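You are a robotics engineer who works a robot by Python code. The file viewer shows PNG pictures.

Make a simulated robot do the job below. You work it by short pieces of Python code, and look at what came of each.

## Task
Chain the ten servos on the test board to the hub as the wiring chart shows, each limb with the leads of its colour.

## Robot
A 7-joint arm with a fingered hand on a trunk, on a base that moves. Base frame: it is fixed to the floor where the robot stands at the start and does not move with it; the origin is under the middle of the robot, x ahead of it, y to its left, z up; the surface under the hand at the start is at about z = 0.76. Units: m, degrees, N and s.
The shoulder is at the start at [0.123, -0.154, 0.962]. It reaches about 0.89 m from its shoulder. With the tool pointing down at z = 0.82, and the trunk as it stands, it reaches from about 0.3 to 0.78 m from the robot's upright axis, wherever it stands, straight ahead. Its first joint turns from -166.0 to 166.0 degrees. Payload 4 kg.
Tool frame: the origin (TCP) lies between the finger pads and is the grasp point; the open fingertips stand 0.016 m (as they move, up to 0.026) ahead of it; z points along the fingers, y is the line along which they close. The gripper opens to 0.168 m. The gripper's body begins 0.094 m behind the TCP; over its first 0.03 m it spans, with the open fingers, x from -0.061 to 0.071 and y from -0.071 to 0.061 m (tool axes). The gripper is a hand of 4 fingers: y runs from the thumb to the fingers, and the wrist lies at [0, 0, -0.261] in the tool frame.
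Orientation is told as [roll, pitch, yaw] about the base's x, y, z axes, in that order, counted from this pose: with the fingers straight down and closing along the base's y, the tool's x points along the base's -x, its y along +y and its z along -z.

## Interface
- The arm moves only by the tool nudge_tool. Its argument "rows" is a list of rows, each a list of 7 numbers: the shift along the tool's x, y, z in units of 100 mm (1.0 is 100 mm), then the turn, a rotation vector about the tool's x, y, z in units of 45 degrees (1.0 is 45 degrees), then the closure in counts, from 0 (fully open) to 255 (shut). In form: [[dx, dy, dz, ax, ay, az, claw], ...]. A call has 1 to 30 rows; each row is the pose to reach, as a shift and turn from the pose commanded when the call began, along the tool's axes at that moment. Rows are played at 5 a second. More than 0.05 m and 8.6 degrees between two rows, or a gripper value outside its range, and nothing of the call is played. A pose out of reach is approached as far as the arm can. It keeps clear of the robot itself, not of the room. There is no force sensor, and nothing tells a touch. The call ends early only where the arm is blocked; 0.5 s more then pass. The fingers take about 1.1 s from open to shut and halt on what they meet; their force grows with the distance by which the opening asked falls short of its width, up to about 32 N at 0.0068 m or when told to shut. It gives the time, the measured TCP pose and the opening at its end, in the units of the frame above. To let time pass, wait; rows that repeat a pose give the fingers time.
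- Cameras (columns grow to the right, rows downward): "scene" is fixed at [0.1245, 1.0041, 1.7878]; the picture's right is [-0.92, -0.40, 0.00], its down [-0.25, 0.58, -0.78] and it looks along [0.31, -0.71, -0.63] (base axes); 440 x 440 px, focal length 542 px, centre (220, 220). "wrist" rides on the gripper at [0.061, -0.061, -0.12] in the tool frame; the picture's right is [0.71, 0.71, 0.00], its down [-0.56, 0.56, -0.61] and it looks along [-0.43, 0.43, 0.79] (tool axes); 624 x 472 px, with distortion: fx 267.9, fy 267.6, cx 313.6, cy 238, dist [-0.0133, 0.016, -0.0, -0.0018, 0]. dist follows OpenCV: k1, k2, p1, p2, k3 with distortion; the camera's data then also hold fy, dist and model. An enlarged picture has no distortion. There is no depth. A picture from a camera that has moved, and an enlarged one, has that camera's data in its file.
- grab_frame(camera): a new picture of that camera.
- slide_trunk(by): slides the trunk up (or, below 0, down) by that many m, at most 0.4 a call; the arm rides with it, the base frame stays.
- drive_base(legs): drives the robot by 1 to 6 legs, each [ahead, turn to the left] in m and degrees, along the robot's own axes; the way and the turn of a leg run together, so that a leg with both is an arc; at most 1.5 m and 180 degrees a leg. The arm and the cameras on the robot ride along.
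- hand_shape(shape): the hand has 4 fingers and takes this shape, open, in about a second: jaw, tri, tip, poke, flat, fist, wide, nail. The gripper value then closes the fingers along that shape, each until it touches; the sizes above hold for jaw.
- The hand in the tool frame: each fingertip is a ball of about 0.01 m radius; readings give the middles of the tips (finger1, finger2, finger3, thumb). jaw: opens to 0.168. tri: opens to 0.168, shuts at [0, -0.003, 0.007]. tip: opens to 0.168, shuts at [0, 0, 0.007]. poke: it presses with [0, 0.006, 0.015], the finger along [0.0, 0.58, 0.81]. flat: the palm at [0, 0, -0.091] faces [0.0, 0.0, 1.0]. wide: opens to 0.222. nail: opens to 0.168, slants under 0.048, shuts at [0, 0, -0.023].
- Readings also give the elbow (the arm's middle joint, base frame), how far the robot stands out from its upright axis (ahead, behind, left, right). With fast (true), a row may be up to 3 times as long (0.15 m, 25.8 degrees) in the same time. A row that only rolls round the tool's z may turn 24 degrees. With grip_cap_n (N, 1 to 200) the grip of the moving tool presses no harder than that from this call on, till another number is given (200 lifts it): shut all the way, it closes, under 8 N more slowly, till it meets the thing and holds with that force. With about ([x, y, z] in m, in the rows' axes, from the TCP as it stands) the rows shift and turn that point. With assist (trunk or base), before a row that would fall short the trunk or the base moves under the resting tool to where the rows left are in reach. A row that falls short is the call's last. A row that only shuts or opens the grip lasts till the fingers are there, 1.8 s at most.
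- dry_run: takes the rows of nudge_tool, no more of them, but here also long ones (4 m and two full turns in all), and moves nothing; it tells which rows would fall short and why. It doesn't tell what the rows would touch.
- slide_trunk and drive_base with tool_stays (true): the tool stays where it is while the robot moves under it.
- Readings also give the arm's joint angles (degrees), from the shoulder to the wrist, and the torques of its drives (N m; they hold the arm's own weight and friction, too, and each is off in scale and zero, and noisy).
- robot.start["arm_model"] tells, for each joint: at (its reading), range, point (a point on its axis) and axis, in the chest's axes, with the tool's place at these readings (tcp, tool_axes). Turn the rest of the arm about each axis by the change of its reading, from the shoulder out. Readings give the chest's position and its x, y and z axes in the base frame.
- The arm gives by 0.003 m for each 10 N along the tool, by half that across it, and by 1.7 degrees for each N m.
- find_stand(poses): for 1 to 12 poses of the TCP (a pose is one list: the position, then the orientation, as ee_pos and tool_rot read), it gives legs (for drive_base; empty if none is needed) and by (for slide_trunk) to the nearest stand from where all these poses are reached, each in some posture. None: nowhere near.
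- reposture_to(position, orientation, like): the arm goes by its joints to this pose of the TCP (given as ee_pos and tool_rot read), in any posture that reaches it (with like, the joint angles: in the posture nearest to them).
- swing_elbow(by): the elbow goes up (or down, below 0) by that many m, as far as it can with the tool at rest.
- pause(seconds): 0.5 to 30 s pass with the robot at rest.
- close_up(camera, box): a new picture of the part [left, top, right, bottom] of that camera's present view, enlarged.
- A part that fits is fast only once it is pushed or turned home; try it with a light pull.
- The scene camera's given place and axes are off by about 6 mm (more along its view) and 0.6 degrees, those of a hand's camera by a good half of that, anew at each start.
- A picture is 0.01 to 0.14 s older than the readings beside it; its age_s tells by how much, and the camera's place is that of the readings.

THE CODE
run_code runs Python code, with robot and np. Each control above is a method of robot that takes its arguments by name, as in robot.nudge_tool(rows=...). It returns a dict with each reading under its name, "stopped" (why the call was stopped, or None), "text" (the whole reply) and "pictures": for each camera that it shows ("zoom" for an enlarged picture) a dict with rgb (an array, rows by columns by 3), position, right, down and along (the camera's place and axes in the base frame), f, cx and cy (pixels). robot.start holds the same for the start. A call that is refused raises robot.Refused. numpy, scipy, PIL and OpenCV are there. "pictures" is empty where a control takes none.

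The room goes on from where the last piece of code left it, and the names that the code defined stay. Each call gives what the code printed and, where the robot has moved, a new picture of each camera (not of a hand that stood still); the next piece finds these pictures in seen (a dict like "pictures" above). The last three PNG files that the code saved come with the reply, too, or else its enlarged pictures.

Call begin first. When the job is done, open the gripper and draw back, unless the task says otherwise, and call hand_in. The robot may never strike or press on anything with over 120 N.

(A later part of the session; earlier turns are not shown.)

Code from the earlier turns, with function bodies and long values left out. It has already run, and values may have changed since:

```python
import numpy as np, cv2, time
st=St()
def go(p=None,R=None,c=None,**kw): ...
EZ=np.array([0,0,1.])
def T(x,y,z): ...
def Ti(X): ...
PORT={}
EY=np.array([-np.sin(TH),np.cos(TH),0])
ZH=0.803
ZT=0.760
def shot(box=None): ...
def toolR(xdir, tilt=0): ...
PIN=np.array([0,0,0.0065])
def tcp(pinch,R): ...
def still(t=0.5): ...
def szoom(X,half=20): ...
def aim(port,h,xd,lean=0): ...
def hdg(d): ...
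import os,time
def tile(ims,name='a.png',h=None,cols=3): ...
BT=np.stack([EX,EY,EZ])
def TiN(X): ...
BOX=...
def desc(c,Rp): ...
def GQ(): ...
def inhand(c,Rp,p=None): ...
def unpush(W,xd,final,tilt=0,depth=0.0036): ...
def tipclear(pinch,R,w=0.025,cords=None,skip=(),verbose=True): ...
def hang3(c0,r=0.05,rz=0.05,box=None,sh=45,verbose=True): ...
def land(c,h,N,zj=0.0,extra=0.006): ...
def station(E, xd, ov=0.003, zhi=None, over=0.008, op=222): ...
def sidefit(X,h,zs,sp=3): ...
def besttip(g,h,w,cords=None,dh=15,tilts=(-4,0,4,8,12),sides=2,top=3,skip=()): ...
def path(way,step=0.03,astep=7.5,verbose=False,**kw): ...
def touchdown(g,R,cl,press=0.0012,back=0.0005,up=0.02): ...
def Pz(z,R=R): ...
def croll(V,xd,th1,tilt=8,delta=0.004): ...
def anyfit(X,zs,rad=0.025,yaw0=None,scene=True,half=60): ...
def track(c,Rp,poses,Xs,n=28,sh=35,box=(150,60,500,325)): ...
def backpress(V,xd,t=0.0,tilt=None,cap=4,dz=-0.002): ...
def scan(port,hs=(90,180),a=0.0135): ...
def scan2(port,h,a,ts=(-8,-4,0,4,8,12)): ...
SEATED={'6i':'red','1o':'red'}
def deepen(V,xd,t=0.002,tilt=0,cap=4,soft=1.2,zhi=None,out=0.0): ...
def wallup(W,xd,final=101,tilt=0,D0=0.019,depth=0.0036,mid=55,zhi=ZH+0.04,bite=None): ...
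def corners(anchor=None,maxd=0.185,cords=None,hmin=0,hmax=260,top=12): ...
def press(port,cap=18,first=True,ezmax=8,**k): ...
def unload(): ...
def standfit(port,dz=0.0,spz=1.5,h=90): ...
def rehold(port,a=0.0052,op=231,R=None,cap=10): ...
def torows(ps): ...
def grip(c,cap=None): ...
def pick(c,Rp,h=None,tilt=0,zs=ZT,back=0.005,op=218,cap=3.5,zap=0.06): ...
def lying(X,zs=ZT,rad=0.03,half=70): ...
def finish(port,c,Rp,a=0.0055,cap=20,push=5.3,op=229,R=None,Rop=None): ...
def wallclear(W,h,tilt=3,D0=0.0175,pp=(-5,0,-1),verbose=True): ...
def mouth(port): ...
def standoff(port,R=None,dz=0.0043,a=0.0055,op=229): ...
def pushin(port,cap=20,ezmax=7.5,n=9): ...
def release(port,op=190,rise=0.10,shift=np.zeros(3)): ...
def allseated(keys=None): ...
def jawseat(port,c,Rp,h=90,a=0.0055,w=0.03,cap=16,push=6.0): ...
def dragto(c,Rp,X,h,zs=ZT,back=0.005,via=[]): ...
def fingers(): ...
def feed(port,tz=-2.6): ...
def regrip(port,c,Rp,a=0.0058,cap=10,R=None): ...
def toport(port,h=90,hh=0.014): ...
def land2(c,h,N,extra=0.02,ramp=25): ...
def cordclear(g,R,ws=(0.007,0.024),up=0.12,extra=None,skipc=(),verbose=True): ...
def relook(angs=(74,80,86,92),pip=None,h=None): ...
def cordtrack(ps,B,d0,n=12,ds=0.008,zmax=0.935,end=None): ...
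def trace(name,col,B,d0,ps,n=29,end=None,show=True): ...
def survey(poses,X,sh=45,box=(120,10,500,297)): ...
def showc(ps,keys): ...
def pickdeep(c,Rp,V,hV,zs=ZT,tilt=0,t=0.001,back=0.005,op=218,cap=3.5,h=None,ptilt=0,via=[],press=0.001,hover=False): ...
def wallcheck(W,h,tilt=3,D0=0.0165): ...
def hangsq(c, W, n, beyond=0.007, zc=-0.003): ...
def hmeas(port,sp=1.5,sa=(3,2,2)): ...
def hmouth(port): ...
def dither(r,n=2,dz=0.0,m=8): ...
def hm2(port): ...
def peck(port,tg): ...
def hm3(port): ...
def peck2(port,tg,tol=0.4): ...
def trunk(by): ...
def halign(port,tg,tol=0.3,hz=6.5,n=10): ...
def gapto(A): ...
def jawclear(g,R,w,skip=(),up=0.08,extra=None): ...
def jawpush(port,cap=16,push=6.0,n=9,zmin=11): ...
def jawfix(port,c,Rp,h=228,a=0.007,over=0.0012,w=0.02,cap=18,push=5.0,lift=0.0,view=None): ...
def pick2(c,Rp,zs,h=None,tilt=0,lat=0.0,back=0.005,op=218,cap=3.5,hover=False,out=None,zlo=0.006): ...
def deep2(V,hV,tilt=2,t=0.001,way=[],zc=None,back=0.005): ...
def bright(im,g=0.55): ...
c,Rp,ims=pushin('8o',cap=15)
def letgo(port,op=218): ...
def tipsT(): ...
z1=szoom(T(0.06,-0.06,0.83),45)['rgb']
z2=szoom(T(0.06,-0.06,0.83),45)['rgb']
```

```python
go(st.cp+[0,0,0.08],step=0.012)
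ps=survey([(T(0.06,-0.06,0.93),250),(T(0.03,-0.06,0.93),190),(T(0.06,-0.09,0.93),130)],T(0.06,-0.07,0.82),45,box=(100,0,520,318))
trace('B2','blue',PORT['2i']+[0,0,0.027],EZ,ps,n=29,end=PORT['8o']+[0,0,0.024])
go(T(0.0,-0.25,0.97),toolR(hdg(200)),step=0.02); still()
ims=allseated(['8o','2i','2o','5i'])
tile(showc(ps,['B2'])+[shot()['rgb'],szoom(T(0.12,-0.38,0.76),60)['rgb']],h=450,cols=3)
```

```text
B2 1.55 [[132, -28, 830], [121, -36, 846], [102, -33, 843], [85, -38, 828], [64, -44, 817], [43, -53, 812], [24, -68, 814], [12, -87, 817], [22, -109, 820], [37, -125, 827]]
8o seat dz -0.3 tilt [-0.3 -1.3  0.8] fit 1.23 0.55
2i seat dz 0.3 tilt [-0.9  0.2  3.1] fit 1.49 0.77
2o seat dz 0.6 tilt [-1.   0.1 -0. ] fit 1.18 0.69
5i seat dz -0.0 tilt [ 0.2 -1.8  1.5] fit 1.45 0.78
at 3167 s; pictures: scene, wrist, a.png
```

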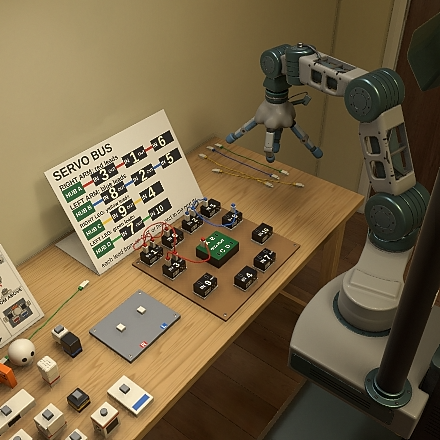

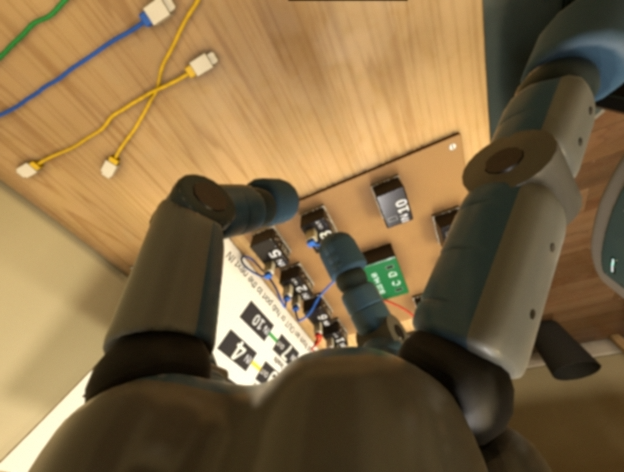

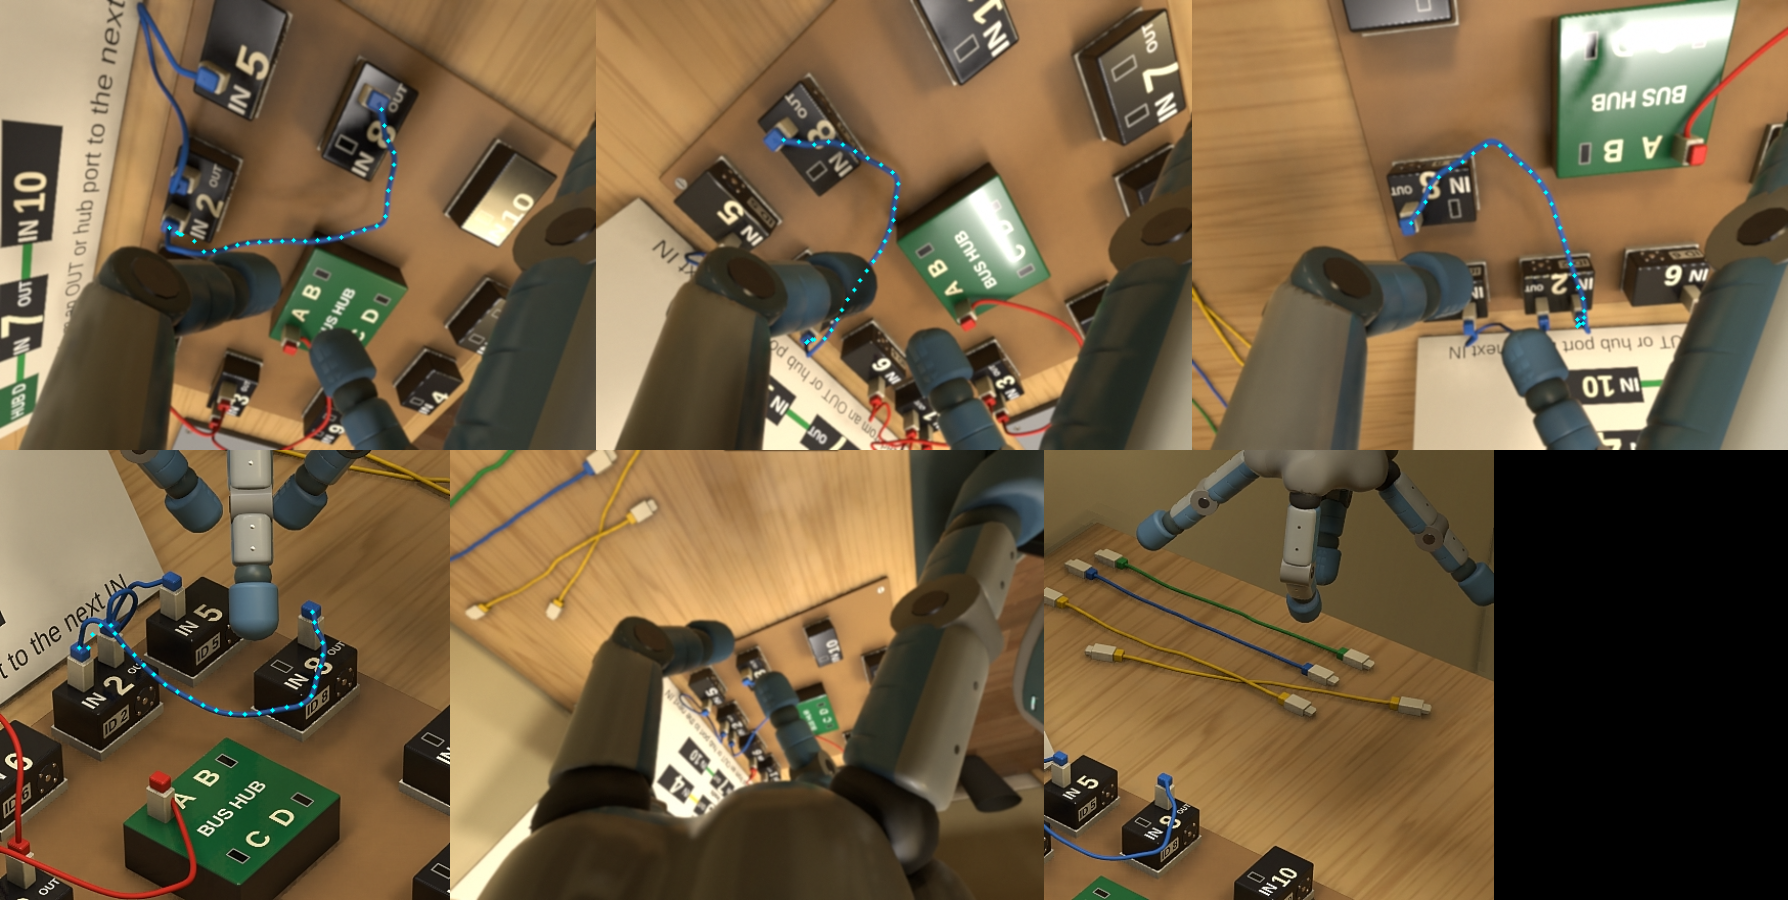

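```python
st.col='yellow'
go(T(0.10,-0.33,0.93),toolR(hdg(175)),200,step=0.025); still()
c,Rp,ims=lying(T(0.078,-0.355,ZT),ZT,0.025); cL,RL=c,Rp
tile(ims+[shot()['rgb']],h=500,cols=3)
```

```text
plug at [ 0.073  -0.3541  0.7639] heading in table frame -179.7 fit 0.69 1.85 0.86
at 3169 s; pictures: scene, wrist, a.png
```

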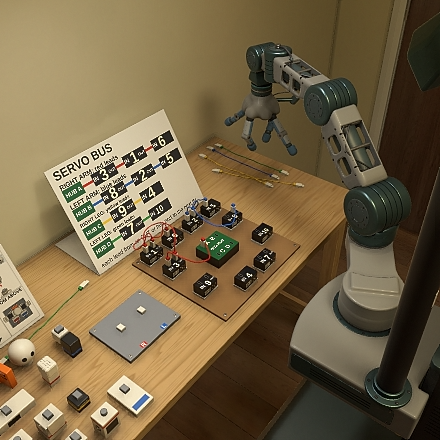

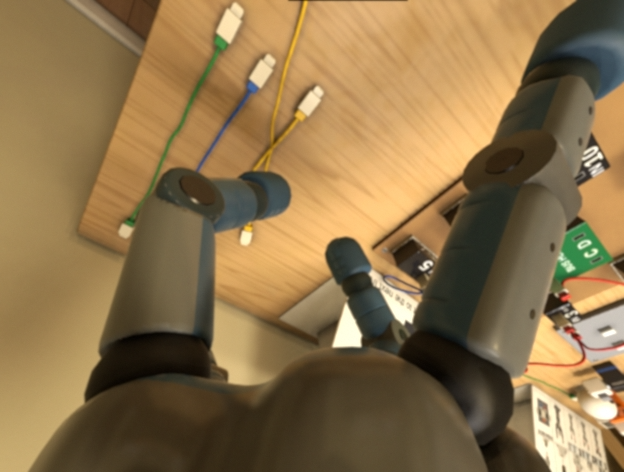

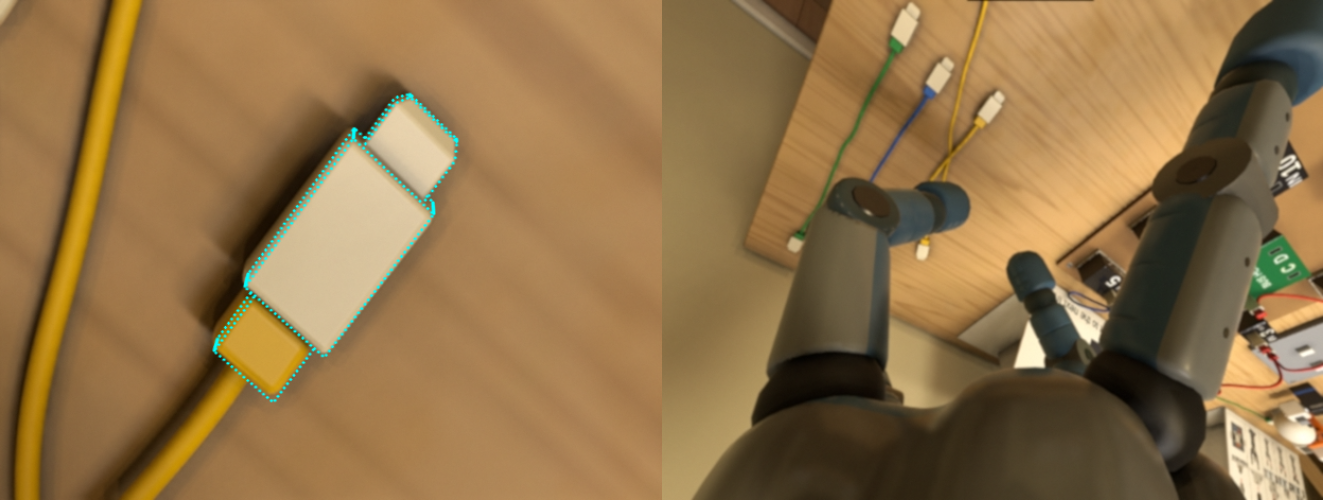

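```python
def dragto2(c,Rp,X,h,zs=ZT,back=0.005,via=[],op=224,step=0.008):
    R=toolR(Rp[:,0]); g=c-back*Rp[:,0]; g[2]=zs+0.0103
    go(np.r_[tcp(g,R)[:2],max(st.cp[2],0.88)],R,op,step=0.02,astep=7)
    go(tcp(g+[0,0,0.06],R),R,op,step=0.02,astep=7); touchdown(g,R,op,press=0.001,back=0.0004); grip(255,cap=3.5); still(0.5); print(' w',st.w); assert 0.005<st.w<0.013
    z=st.cp[2]+0.004; R2=toolR(hdg(h))
    way=[(np.r_[st.cp[:2],z],None,255,0.002)]+[(np.r_[v[:2],z],toolR(hdg(hv)),255,step) for v,hv in via]+[(np.r_[X[:2],z],R2,255,step),(None,None,255)]
    path(way,astep=4); w=st.w; print(' after drag w',w)
    path([(np.r_[X[:2],z-0.003]-0.004*hdg(h),None,255,0.002),(None,None,230),(None,None,218),(None,None,218),(np.r_[X[:2],z+0.02],None,218,0.006),(np.r_[X[:2],z+0.09],None,218,0.02)]); still(); return w
XD=T(-0.13,-0.215,ZT)
dragto2(cL,RL,XD,165,via=[(T(0.04,-0.345,ZT),168),(T(-0.05,-0.28,ZT),155)])
c,Rp,ims=lying(XD,ZT,0.03); cL,RL=c,Rp
tile(ims+[szoom(T(0.05,-0.33,0.76),75)['rgb']],h=500,cols=3)
```

```text
w 0.0086
 after drag w 0.0072
plug at [-0.1319 -0.2142  0.7639] heading in table frame 164.0 fit 0.78 1.8 0.87
at 3188 s; pictures: scene, wrist, a.png
```

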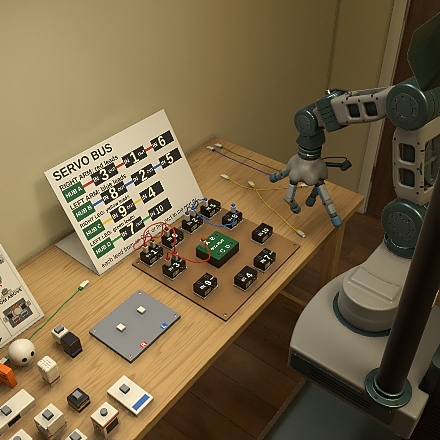

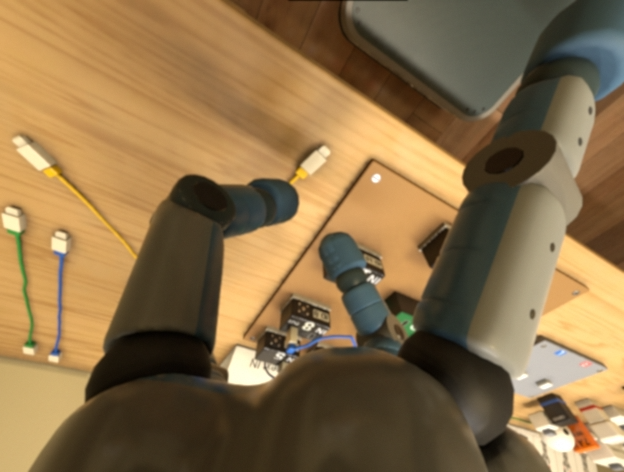

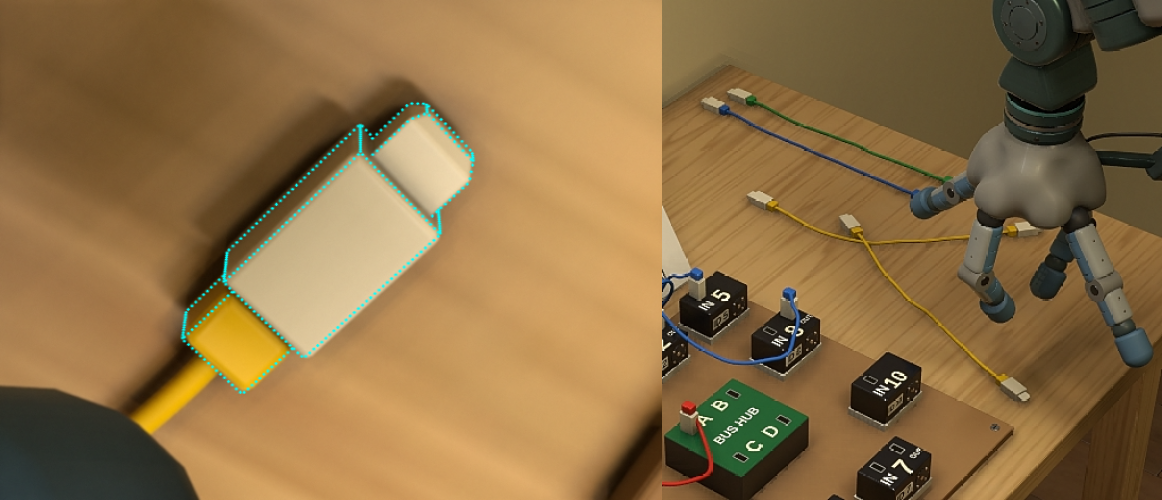

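```python
V10=T(-0.0788,-0.1519,ZH)
for W,h in ((T(-0.0444,-0.138,ZH),180),(T(-0.0444,-0.138,ZH),170),(T(-0.0444,-0.112,ZH),190),(T(-0.062,-0.1519,ZH),90),(T(-0.062,-0.1519,ZH),98),(T(-0.062,-0.0985,ZH),270)):
    for t in (2,5): wallcheck(W,h,t)
R=toolR(hdg(225),2); tipclear(V10+[0,0,0.002],R,0.008); cordclear(V10+[0,0,0.002],R,ws=(0.007,0.007))
ims=pickdeep(cL,RL,V10,225,ZT,tilt=2)
tile(ims+[szoom(T(-0.02,-0.2,0.8),70)['rgb']],h=450,cols=4)
```

```text
wall [-0.0444 -0.138 ] 180 2 [ 6.5  3.7 -5.9  3.7] cords -3
 wall [-0.0444 -0.138 ] 180 5 [ 1.9  4.8 -3.2  4.8] cords -3
 wall [-0.0444 -0.138 ] 170 2 [6.5 3.7 4.  3.7] cords 9
 wall [-0.0444 -0.138 ] 170 5 [1.9 4.8 4.9 4.8] cords 10
 wall [-0.0444 -0.112 ] 190 2 [6.5 3.7 5.8 3.7] cords 22
 wall [-0.0444 -0.112 ] 190 5 [1.9 4.8 6.7 4.8] cords 23
 wall [-0.062  -0.1519] 90 2 [ 6.5  5.8 23.9  5.8] cords 25
 wall [-0.062  -0.1519] 90 5 [ 1.9  6.8 30.6  6.8] cords 25
 wall [-0.062  -0.1519] 98 2 [ 6.5  4.9 23.9  6.7] cords 25
 wall [-0.062  -0.1519] 98 5 [ 1.9  5.2 30.6  7. ] cords 25
 wall [-0.062  -0.0985] 270 2 [ 9.  -3.7 11.   3.7] cords 4
 wall [-0.062  -0.0985] 270 5 [ 5.3 -2.2 11.7  4.8] cords 3
 clear f1,f2,f3,th [[49.0, -0.1, 22.1, -0.1], [40.5, -0.1, 23.2, -0.1], [32.9, -0.1, 27.7, -0.1]]
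  cords f1,f2,f3,th,palm {'B2': [162, 103, 4, 88, 117]}
pick err [-0.9  0.   1.5] [-1.5 -0.3  2.8] w 0.0094 [[15.0, 6.3], [-11.7, 7.3]]
 deepen err [0.2 0.9 1.9] 0.0069 0.0076
fit 1.68 0.63 {'pip': array([-6.2,  0.5,  0.6]), 'ang': -1.1, 'skew': array([-0. ,  1.1]), 'down': 0.9} w 0.0068
at 3205 s; pictures: scene, wrist, a.png
```

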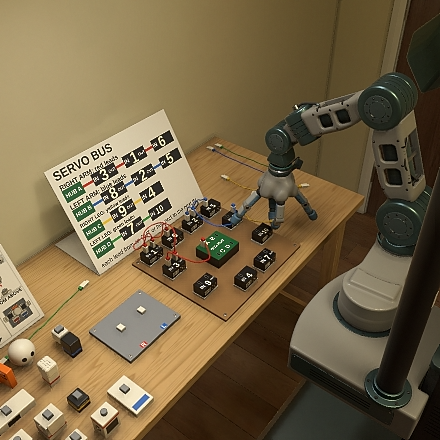

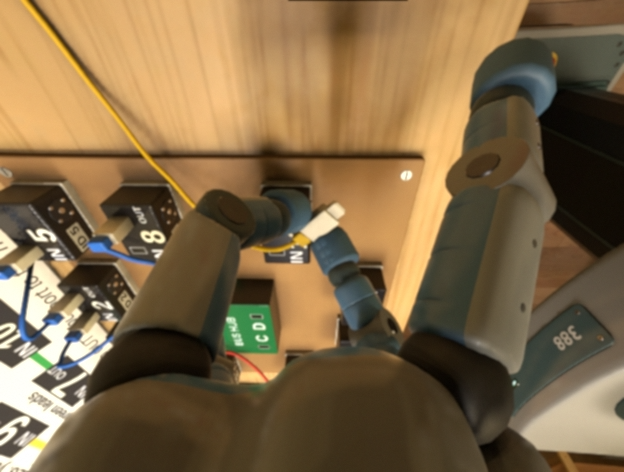

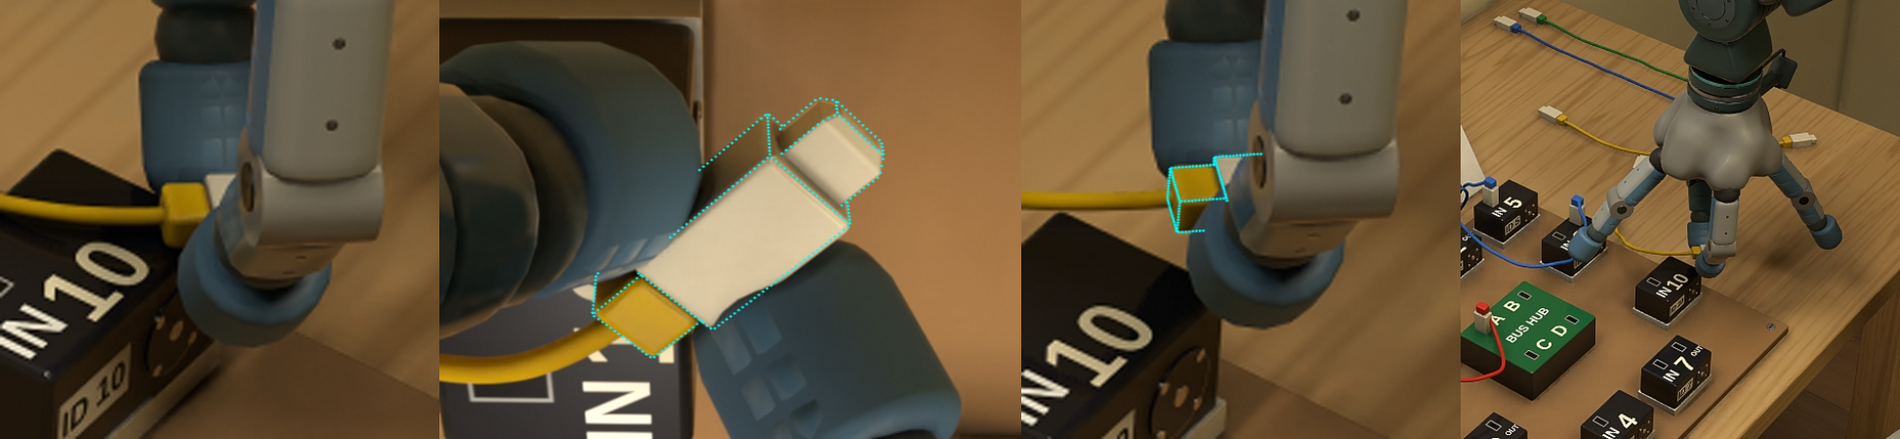

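```python
def wallscan(anchor,maxd=0.18,top=14,hr=(0,360),zmin=1.5):
    out=[]
    for lo,hi in BOX:
        if abs(hi[2]-ZH)>0.002: continue
        for n,(fix,val,a,b) in {180:(0,hi[0],lo[1],hi[1]),0:(0,lo[0],lo[1],hi[1]),270:(1,hi[1],lo[0],hi[0]),90:(1,lo[1],lo[0],hi[0])}.items():
            best=None
            for u in np.linspace(a+0.007,b-0.007,4):
                W=T(val,u,ZH) if fix==0 else T(u,val,ZH)
                if np.linalg.norm(W-0.025*hdg(n)-[0,0,0.015]-anchor)>maxd: continue
                for dh in (-12,-6,0,6,12):
                    if not hr[0]<=(n+dh)%360<=hr[1]: continue
                    for t in (-4,2,5):
                        r=wallclear(W,n+dh,t,0.0165,verbose=False).min()
                        if r<zmin: continue
                        R=toolR(hdg(n+dh),t); k=min(cordclear(W-d*hdg(n+dh)+[0,0,z],R,ws=(0.007,0.007),verbose=False) for d,z in ((0.025,-0.017),(0.004,0.017)))
                        s=min(r,4)+0.4*min(k,10)-abs(dh)*0.12-abs(t-2)*0.1
                        if best is None or s>best[0]: best=(round(s,1),np.round(Ti(W)[:2],4).tolist(),n+dh,t,float(r),k)
            if best: out.append(best)
    out.sort(key=lambda o:-o[0])
    for o in out[:top]: print(o)
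    return out
t0=time.time(); wallscan(PORT['9i']+[0,0,0.027],0.19); print(time.time()-t0)
```

```text
(8.0, [-0.0718, 0.1519], 270, 2, 5.8, 13)
(5.0, [-0.1437, 0.0618], 0, -4, 4.9, 4)
(np.float64(3.8), [-0.1093, 0.0486], 192, 2, 3.6, 4)
(np.float64(3.6), [-0.0788, 0.1449], 12, -4, 1.6, 15)
(np.float64(-1.0), [0.1067, 0.0618], -6, 2, 3.7, -10)
(np.float64(-1.0), [-0.0514, 0.0983], 84, 2, 3.7, -10)
(np.float64(-2.1), [-0.0444, 0.1449], 192, 2, 3.7, -11)
(np.float64(-2.6), [0.0405, 0.1519], 282, 2, 1.6, -7)
(np.float64(-2.8), [0.1067, 0.1053], 6, 2, 2.7, -12)
33.52400040626526
at 3205 s; pictures: none, as the robot has not moved
```

```python
W10=T(-0.0444,-0.113,ZH)
go(st.cp+[0,0,0.04],step=0.01); go(np.r_[(W10-0.026*hdg(190))[:2],0.87],toolR(hdg(190),2),step=0.008,astep=4)
a=wallup(W10,hdg(190),97,2,0.0165,zhi=0.834); z=szoom(T(0.02,-0.13,0.82),55)['rgb']
go(st.cp+[0,0,0.03],step=0.008)
ims=relook(angs=(76,82,88,94),h=120)
tile(ims+[z,szoom(T(0.02,-0.16,0.82),70)['rgb']],h=450,cols=4)
```

```text
wall err [-0.1  0.1 -1.3] 0.0068
fit 1.37 {'pip': array([-2.8,  0.8,  3. ]), 'ang': 103.2, 'skew': array([ 2.8, -2.3]), 'down': 76.6} w 0.0068
at 3225 s; pictures: scene, wrist, a.png
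```

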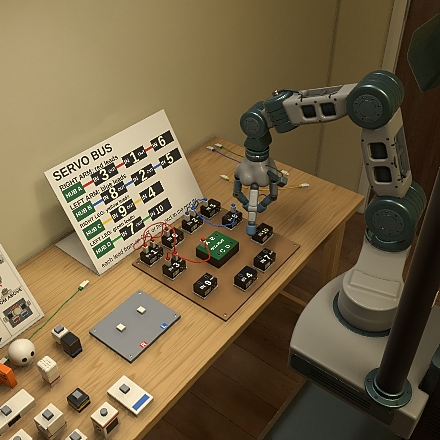

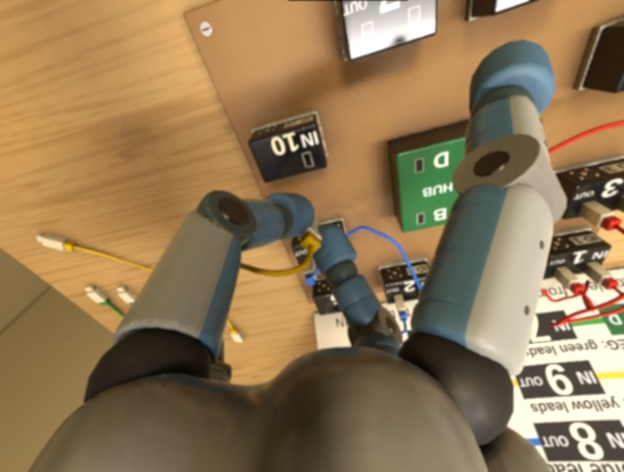

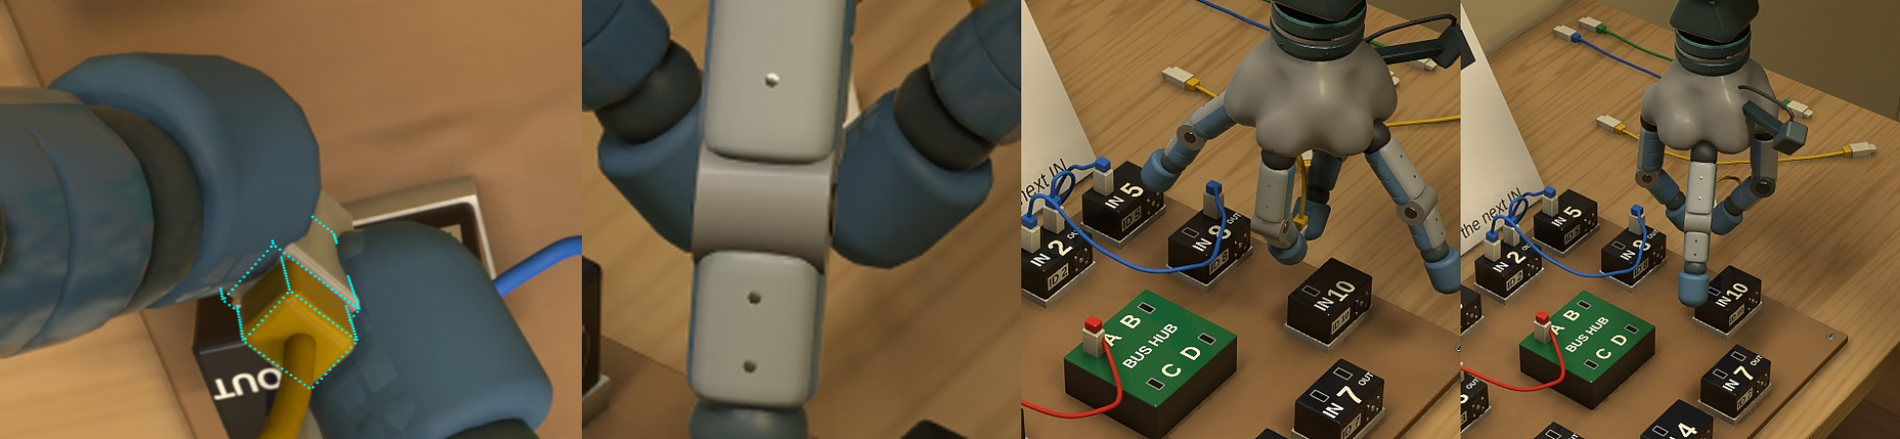

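```python
st.d['pip']=np.array([-5.5,0,0.5])
ims=relook(angs=(70,77,84,91),h=85)
tile(ims+[szoom(T(0.02,-0.16,0.82),70)['rgb']],h=450,cols=4)
```

```text
fit 1.18 {'pip': array([-2.8,  0.6,  1.5]), 'ang': 95.1, 'skew': array([-0.3,  1. ]), 'down': 85.0} w 0.0068
at 3227 s; pictures: scene, wrist, a.png
```

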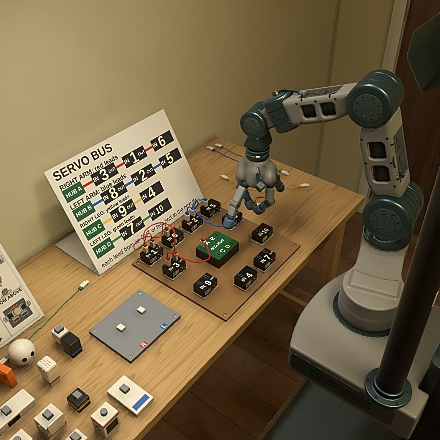

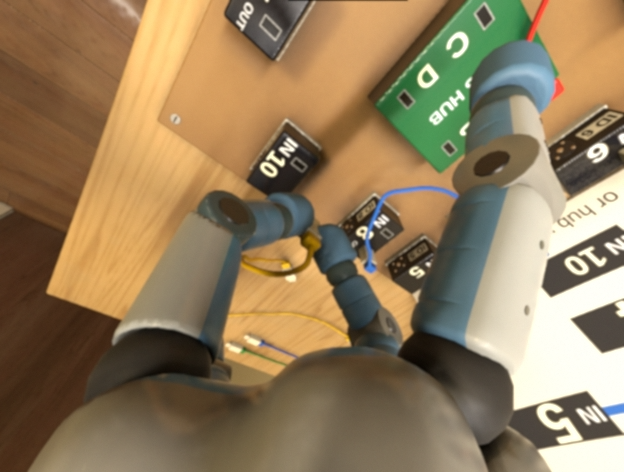

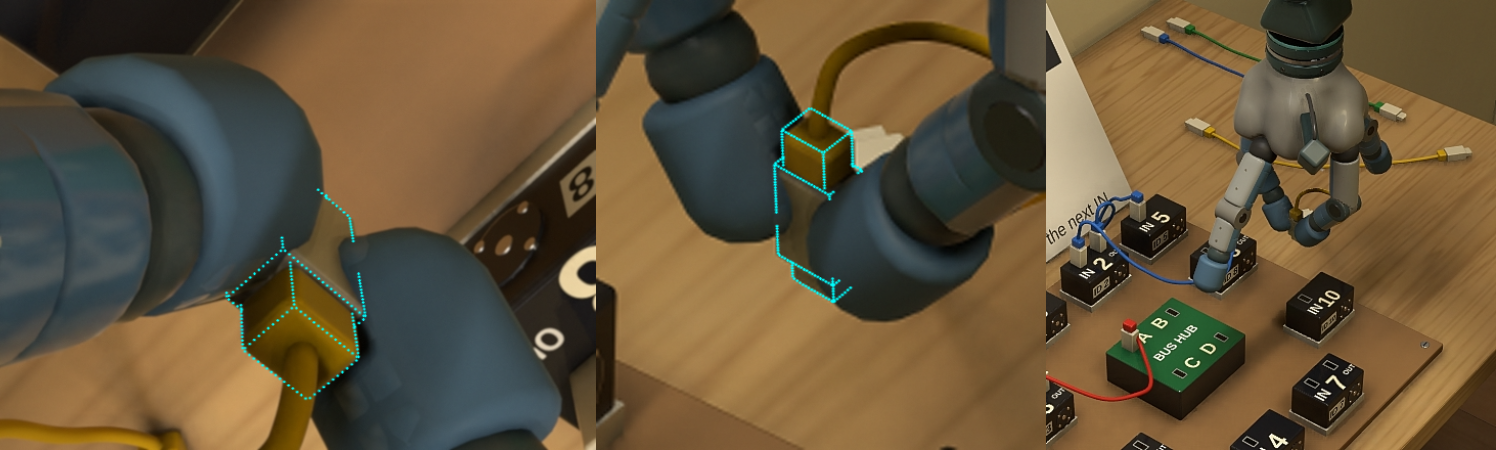

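```python
grip(255,cap=6.5); st.hold=(st.ct.copy(),st.Rt.copy(),dict(st.d))
path([(T(-0.03,-0.17,0.96),toolR(hdg(90)),255,0.012),(T(-0.04,-0.20,1.075),None,255,0.012)]); still(1.0); z1=szoom(T(-0.04,-0.24,0.93),70)['rgb']
path([(T(-0.11,-0.10,1.075),None,255,0.012),(T(-0.115,0.29,1.075),None,255,0.015),(T(-0.115,0.33,1.075),None,255,0.008)]); still(2.5); print(st.w)
tile([z1,szoom(T(-0.115,0.29,0.93),70)['rgb'],shot()['rgb']],h=500,cols=4)
```

```text
0.0054
at 3246 s; pictures: scene, wrist, a.png
```

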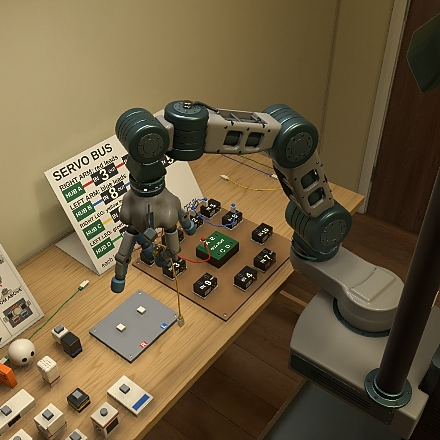

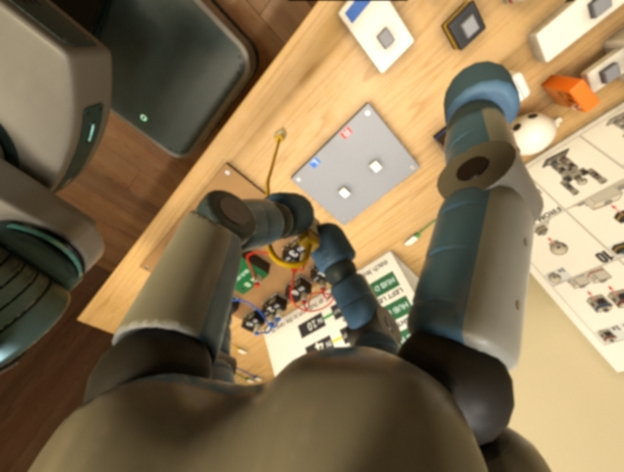

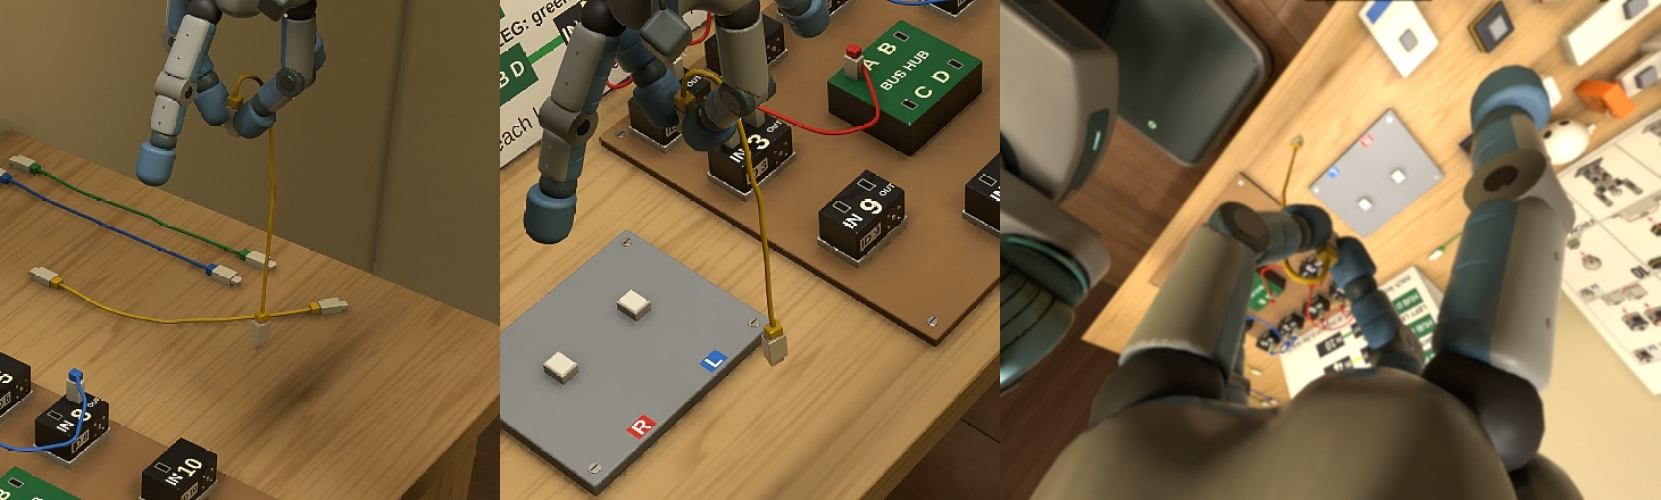

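```python
c,Rp,h,ims=hang3(st.p-[0,0,0.20]-0.03*EY,r=0.045,rz=0.04); print(np.round(BT@(st.p-c)*1000))
tile(ims,h=400,cols=4)
```

```text
hanging at [-0.1378  0.2992  0.869 ] face normal 163.1 down 89 fit 1.93
[ 21.  31. 206.]
at 3246 s; pictures: a.png
```

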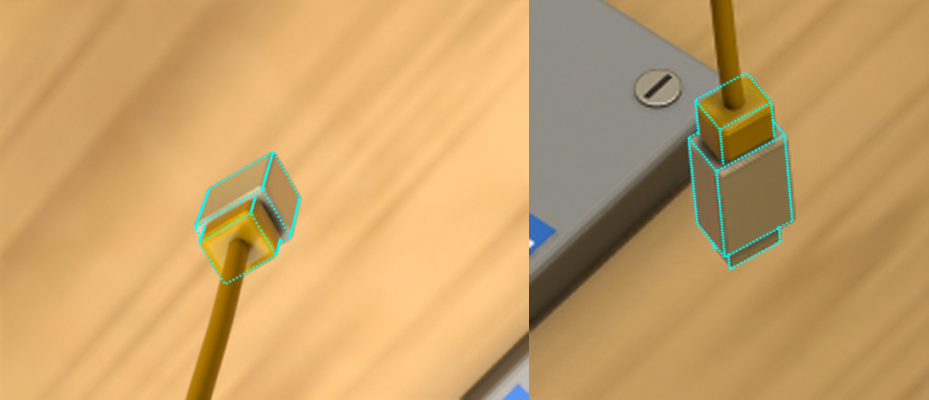

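```python
Jp,hh=land(c,340,T(-0.148,0.30,ZT),extra=0.02)
c,Rp,ims=anyfit(Jp-0.034*hdg(hh),ZT,rad=0.035); print(np.round(Ti(st.p),3))
tile(ims+[szoom(T(-0.10,0.25,0.84),70)['rgb']],h=450,cols=4)
```

```text
hanging at [-0.1467  0.301   0.7926] face normal 164.7 down 81 fit 1.39
 plug [-0.1241  0.2942  0.7644] hdg 158.4 slope -2.6 width elev 14.2 normal elev 75.6
  fit 1.47 2.34 side False
[-0.075  0.316  0.947]
at 3255 s; pictures: scene, wrist, a.png
```

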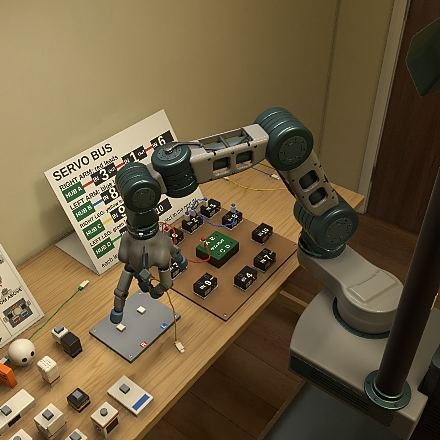

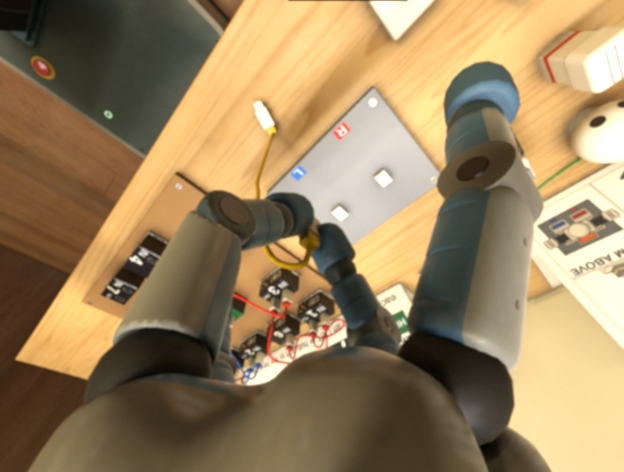

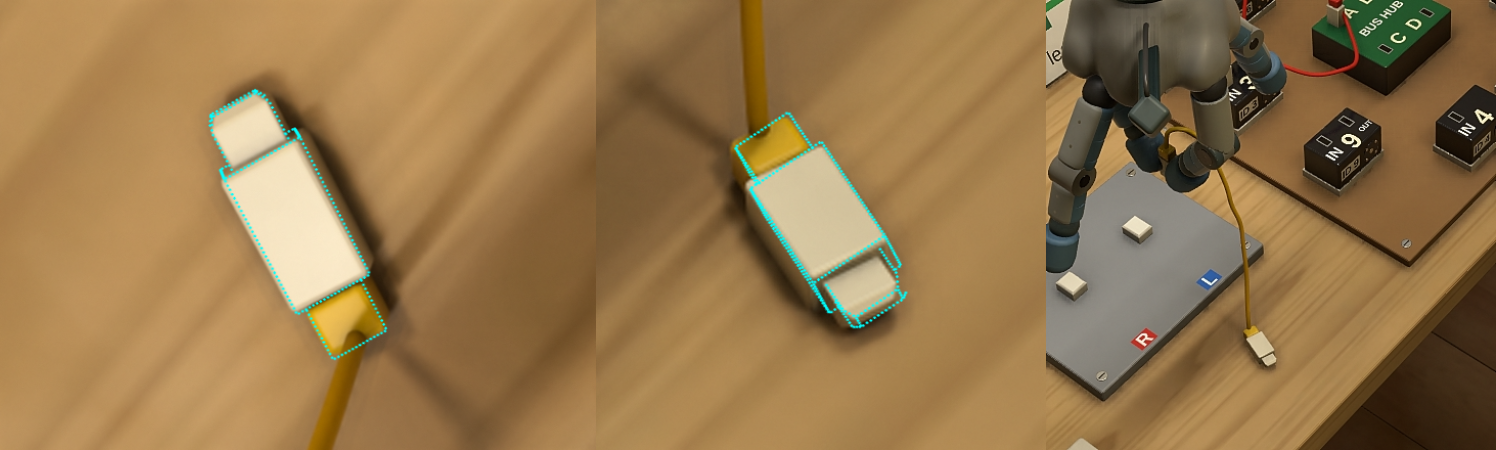

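```python
cL,RL=c,Rp
st.ct,st.Rt,st.d=st.hold; grip(255,cap=5)
path([(T(-0.065,0.23,0.925),None,255,0.008),(T(-0.058,0.16,0.885),None,255,0.008),(T(-0.056,0.14,0.865),None,255,0.006)]); still()
ims0=relook(angs=(84,90,96))
pp,R=aim('9i',0.0,hdg(90)); cordclear(pp+R@PIN-[0,0,0.007],R,ws=(0.007,0.022))
ims=toport('9i',90)
tile(ims+[szoom(T(-0.07,0.19,0.81),60)['rgb']],h=450,cols=4)
```

```text
fit 1.12 {'pip': array([-3.7,  0.3,  1.7]), 'ang': 93.9, 'skew': array([0.1, 2.6]), 'down': 86.0} w 0.0057
  cords f1,f2,f3,th,palm {'R1': [87, -7, 19, 39, 68]}
  tool hdg 92.6 tilt -3.9
 clear f1,f2,f3,th [[66.3, 6.7, 18.1, 6.5], [56.5, 6.7, 10.9, 6.5], [47.6, 6.7, 5.4, 6.5]]
  tip [-0.5  0.2 13.6] lean [-0.2 -1.1] yaw -0.1 pip [-4.1  1.   2.1] ang 95.1 cc 0.46 err [-0.5  1.3  0.1]
at 3264 s; pictures: scene, wrist, a.png
```

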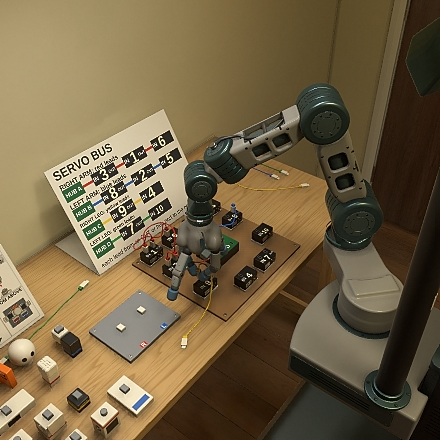

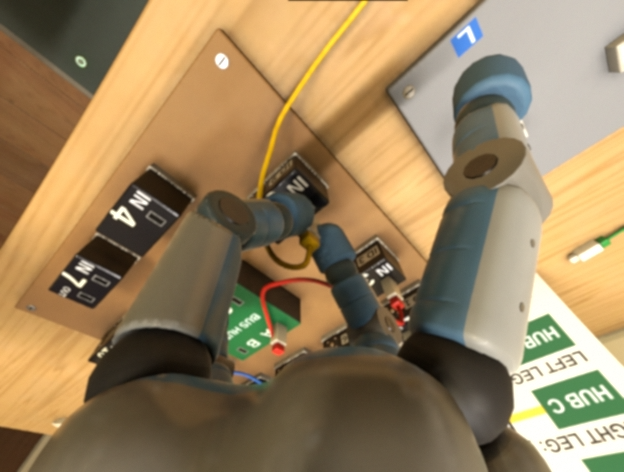

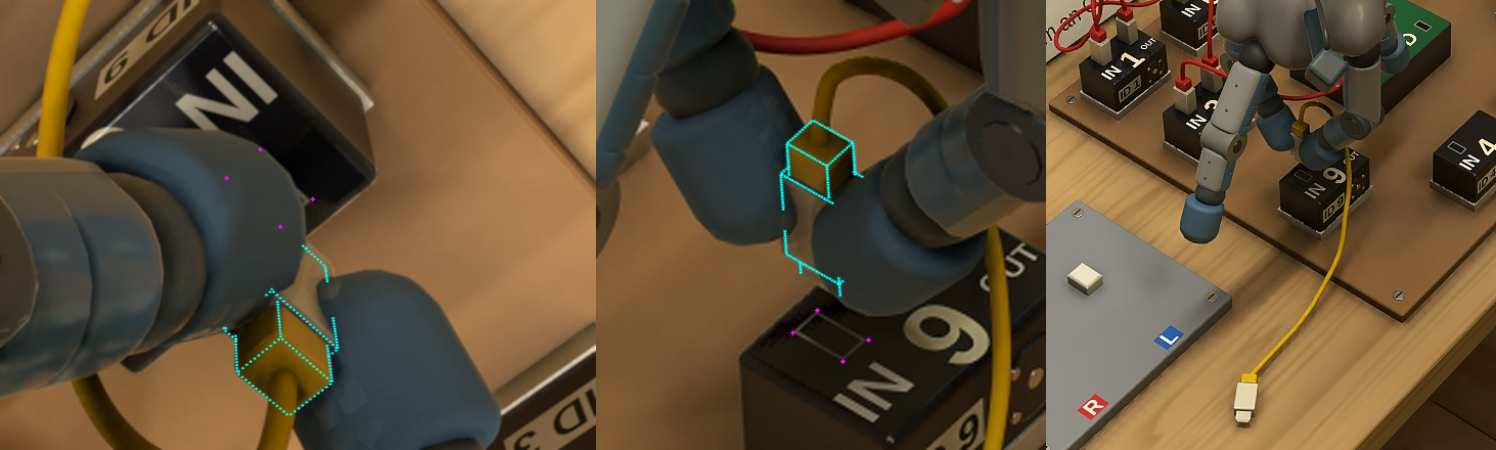

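```python
def insert(port,cap=15):
    ims=mouth(port)
    assert np.hypot(*st.e[:2])<1.0 and np.abs(st.lean).max()<4,'not aligned'
    ims=feed(port)
    if st.e[2]<-0.9 and np.hypot(*st.e[:2])<1.5: c,Rp,ims=pushin(port,cap=cap); print(inhand(c,Rp)); st.last=(c,Rp)
    return [bright(i,0.7) for i in ims]
ims=insert('9i')
tile(ims+[szoom(T(-0.05,0.14,0.82),45)['rgb']],h=450,cols=4)
```

```text
tip [1.  0.4 3.7] lean [ 0.7 -0.4] yaw 0.6 pip [-3.9  1.2  2.1] ang 94.4 cc 0.46 err [-0.7  1.2 -0.8]
  tip [0.1 0.5 1.9] lean [ 1.3 -0.1] yaw 1.1 pip [-3.2  0.9  1.6] ang 94.1 cc 0.53 err [ 0.2  1.9 -0.5]
  feed [(1.1, 0.1), (-1.2, -0.8), (-2.9, -1.1)] w 0.0057
  tip [ 0.4  0.  -1.5] lean [ 1.8 -3.2] yaw 1.7 pip [-2.9  0.8  1.3] ang 97.3 cc 0.43 err [ 0.1  1.6 -1.1]
  ez 0.0 hp 16.6 tip [ 0.3 -0.9 -2.7] lean [ 1.  -2.8] yaw -0.2 w 0.006
  ez 1.4 hp 16.2 tip [ 0.1  0.3 -1.9] lean [ 2.3 -1.7] yaw 2.0 w 0.0057
  ez 1.8 hp 14.8 tip [ 0.6 -0.1 -3.1] lean [ 0.6 -1.7] yaw -0.1 w 0.0057
  ez 3.6 hp 14.8 tip [ 0.8  0.1 -4.1] lean [-0. -1.] yaw -1.0 w 0.0057
  ez 2.4 hp 11.8 tip [ 0.4  0.3 -6.1] lean [ 1.  -0.3] yaw 0.8 w 0.0057
  ez 3.7 hp 11.3 tip [ 0.3 -0.5 -8.1] lean [ 0.5 -0.4] yaw 0.6 w 0.0057
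  ez 5.2 hp 11.0 tip [ 0.7 -0.5 -8.5] lean [ 0.7 -0.2] yaw -0.9 w 0.0057
{'pip': array([-2.5,  1.5,  2.2]), 'ang': 94.5, 'skew': array([0.4, 3.7]), 'down': 89.3}
at 3279 s; pictures: scene, wrist, a.png
```

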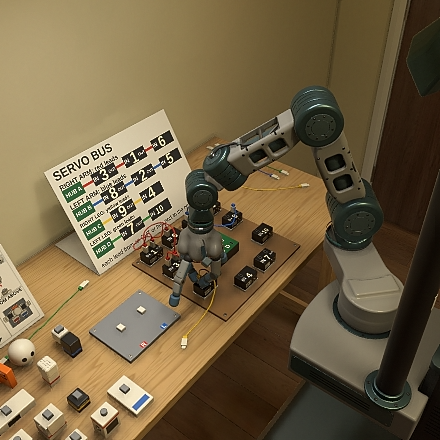

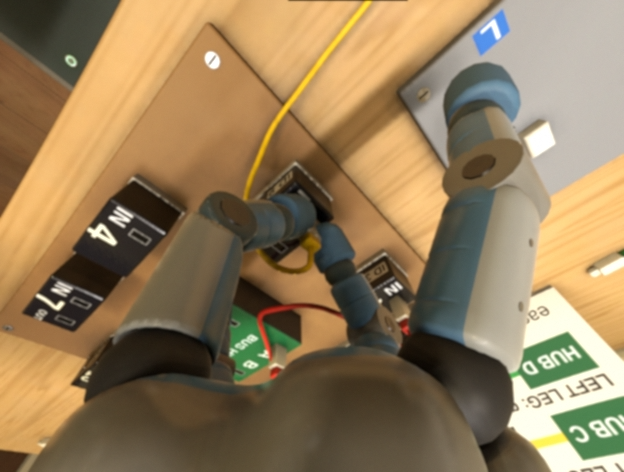

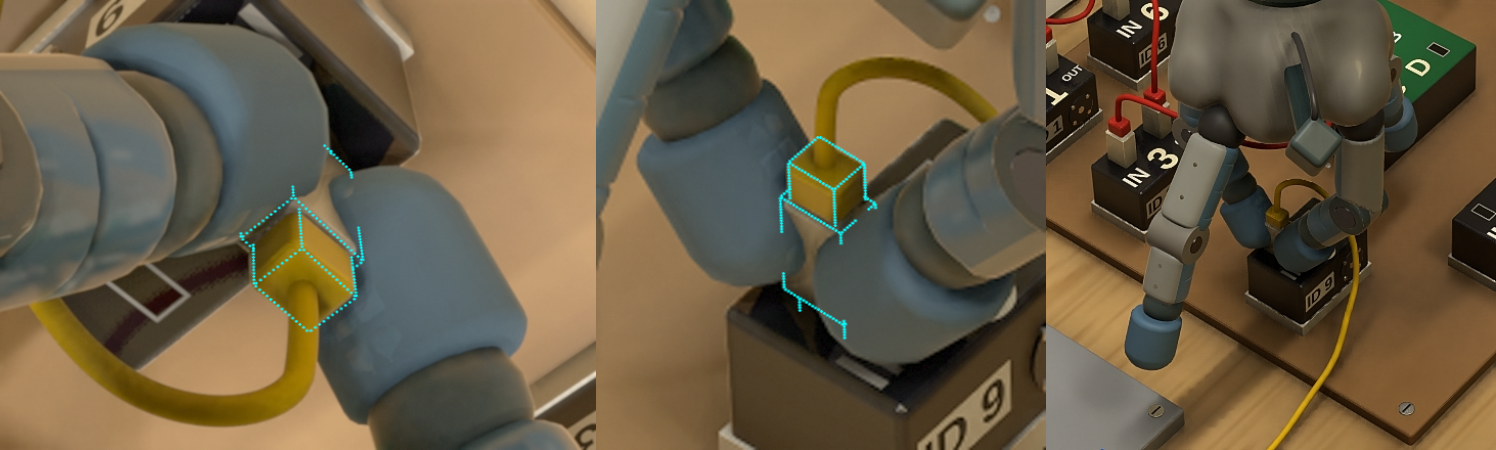

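```python
letgo('9i',222); go(st.cp+[0,0,0.018],step=0.004); z1=szoom(T(-0.04,0.12,0.83),45)['rgb']
go(st.cp+[0,0,0.025],step=0.005); z2=szoom(T(-0.04,0.12,0.83),45)['rgb']
tile([z1,z2,shot()['rgb']],h=500,cols=4)
```

```text
at 3288 s; pictures: scene, wrist, a.png
```

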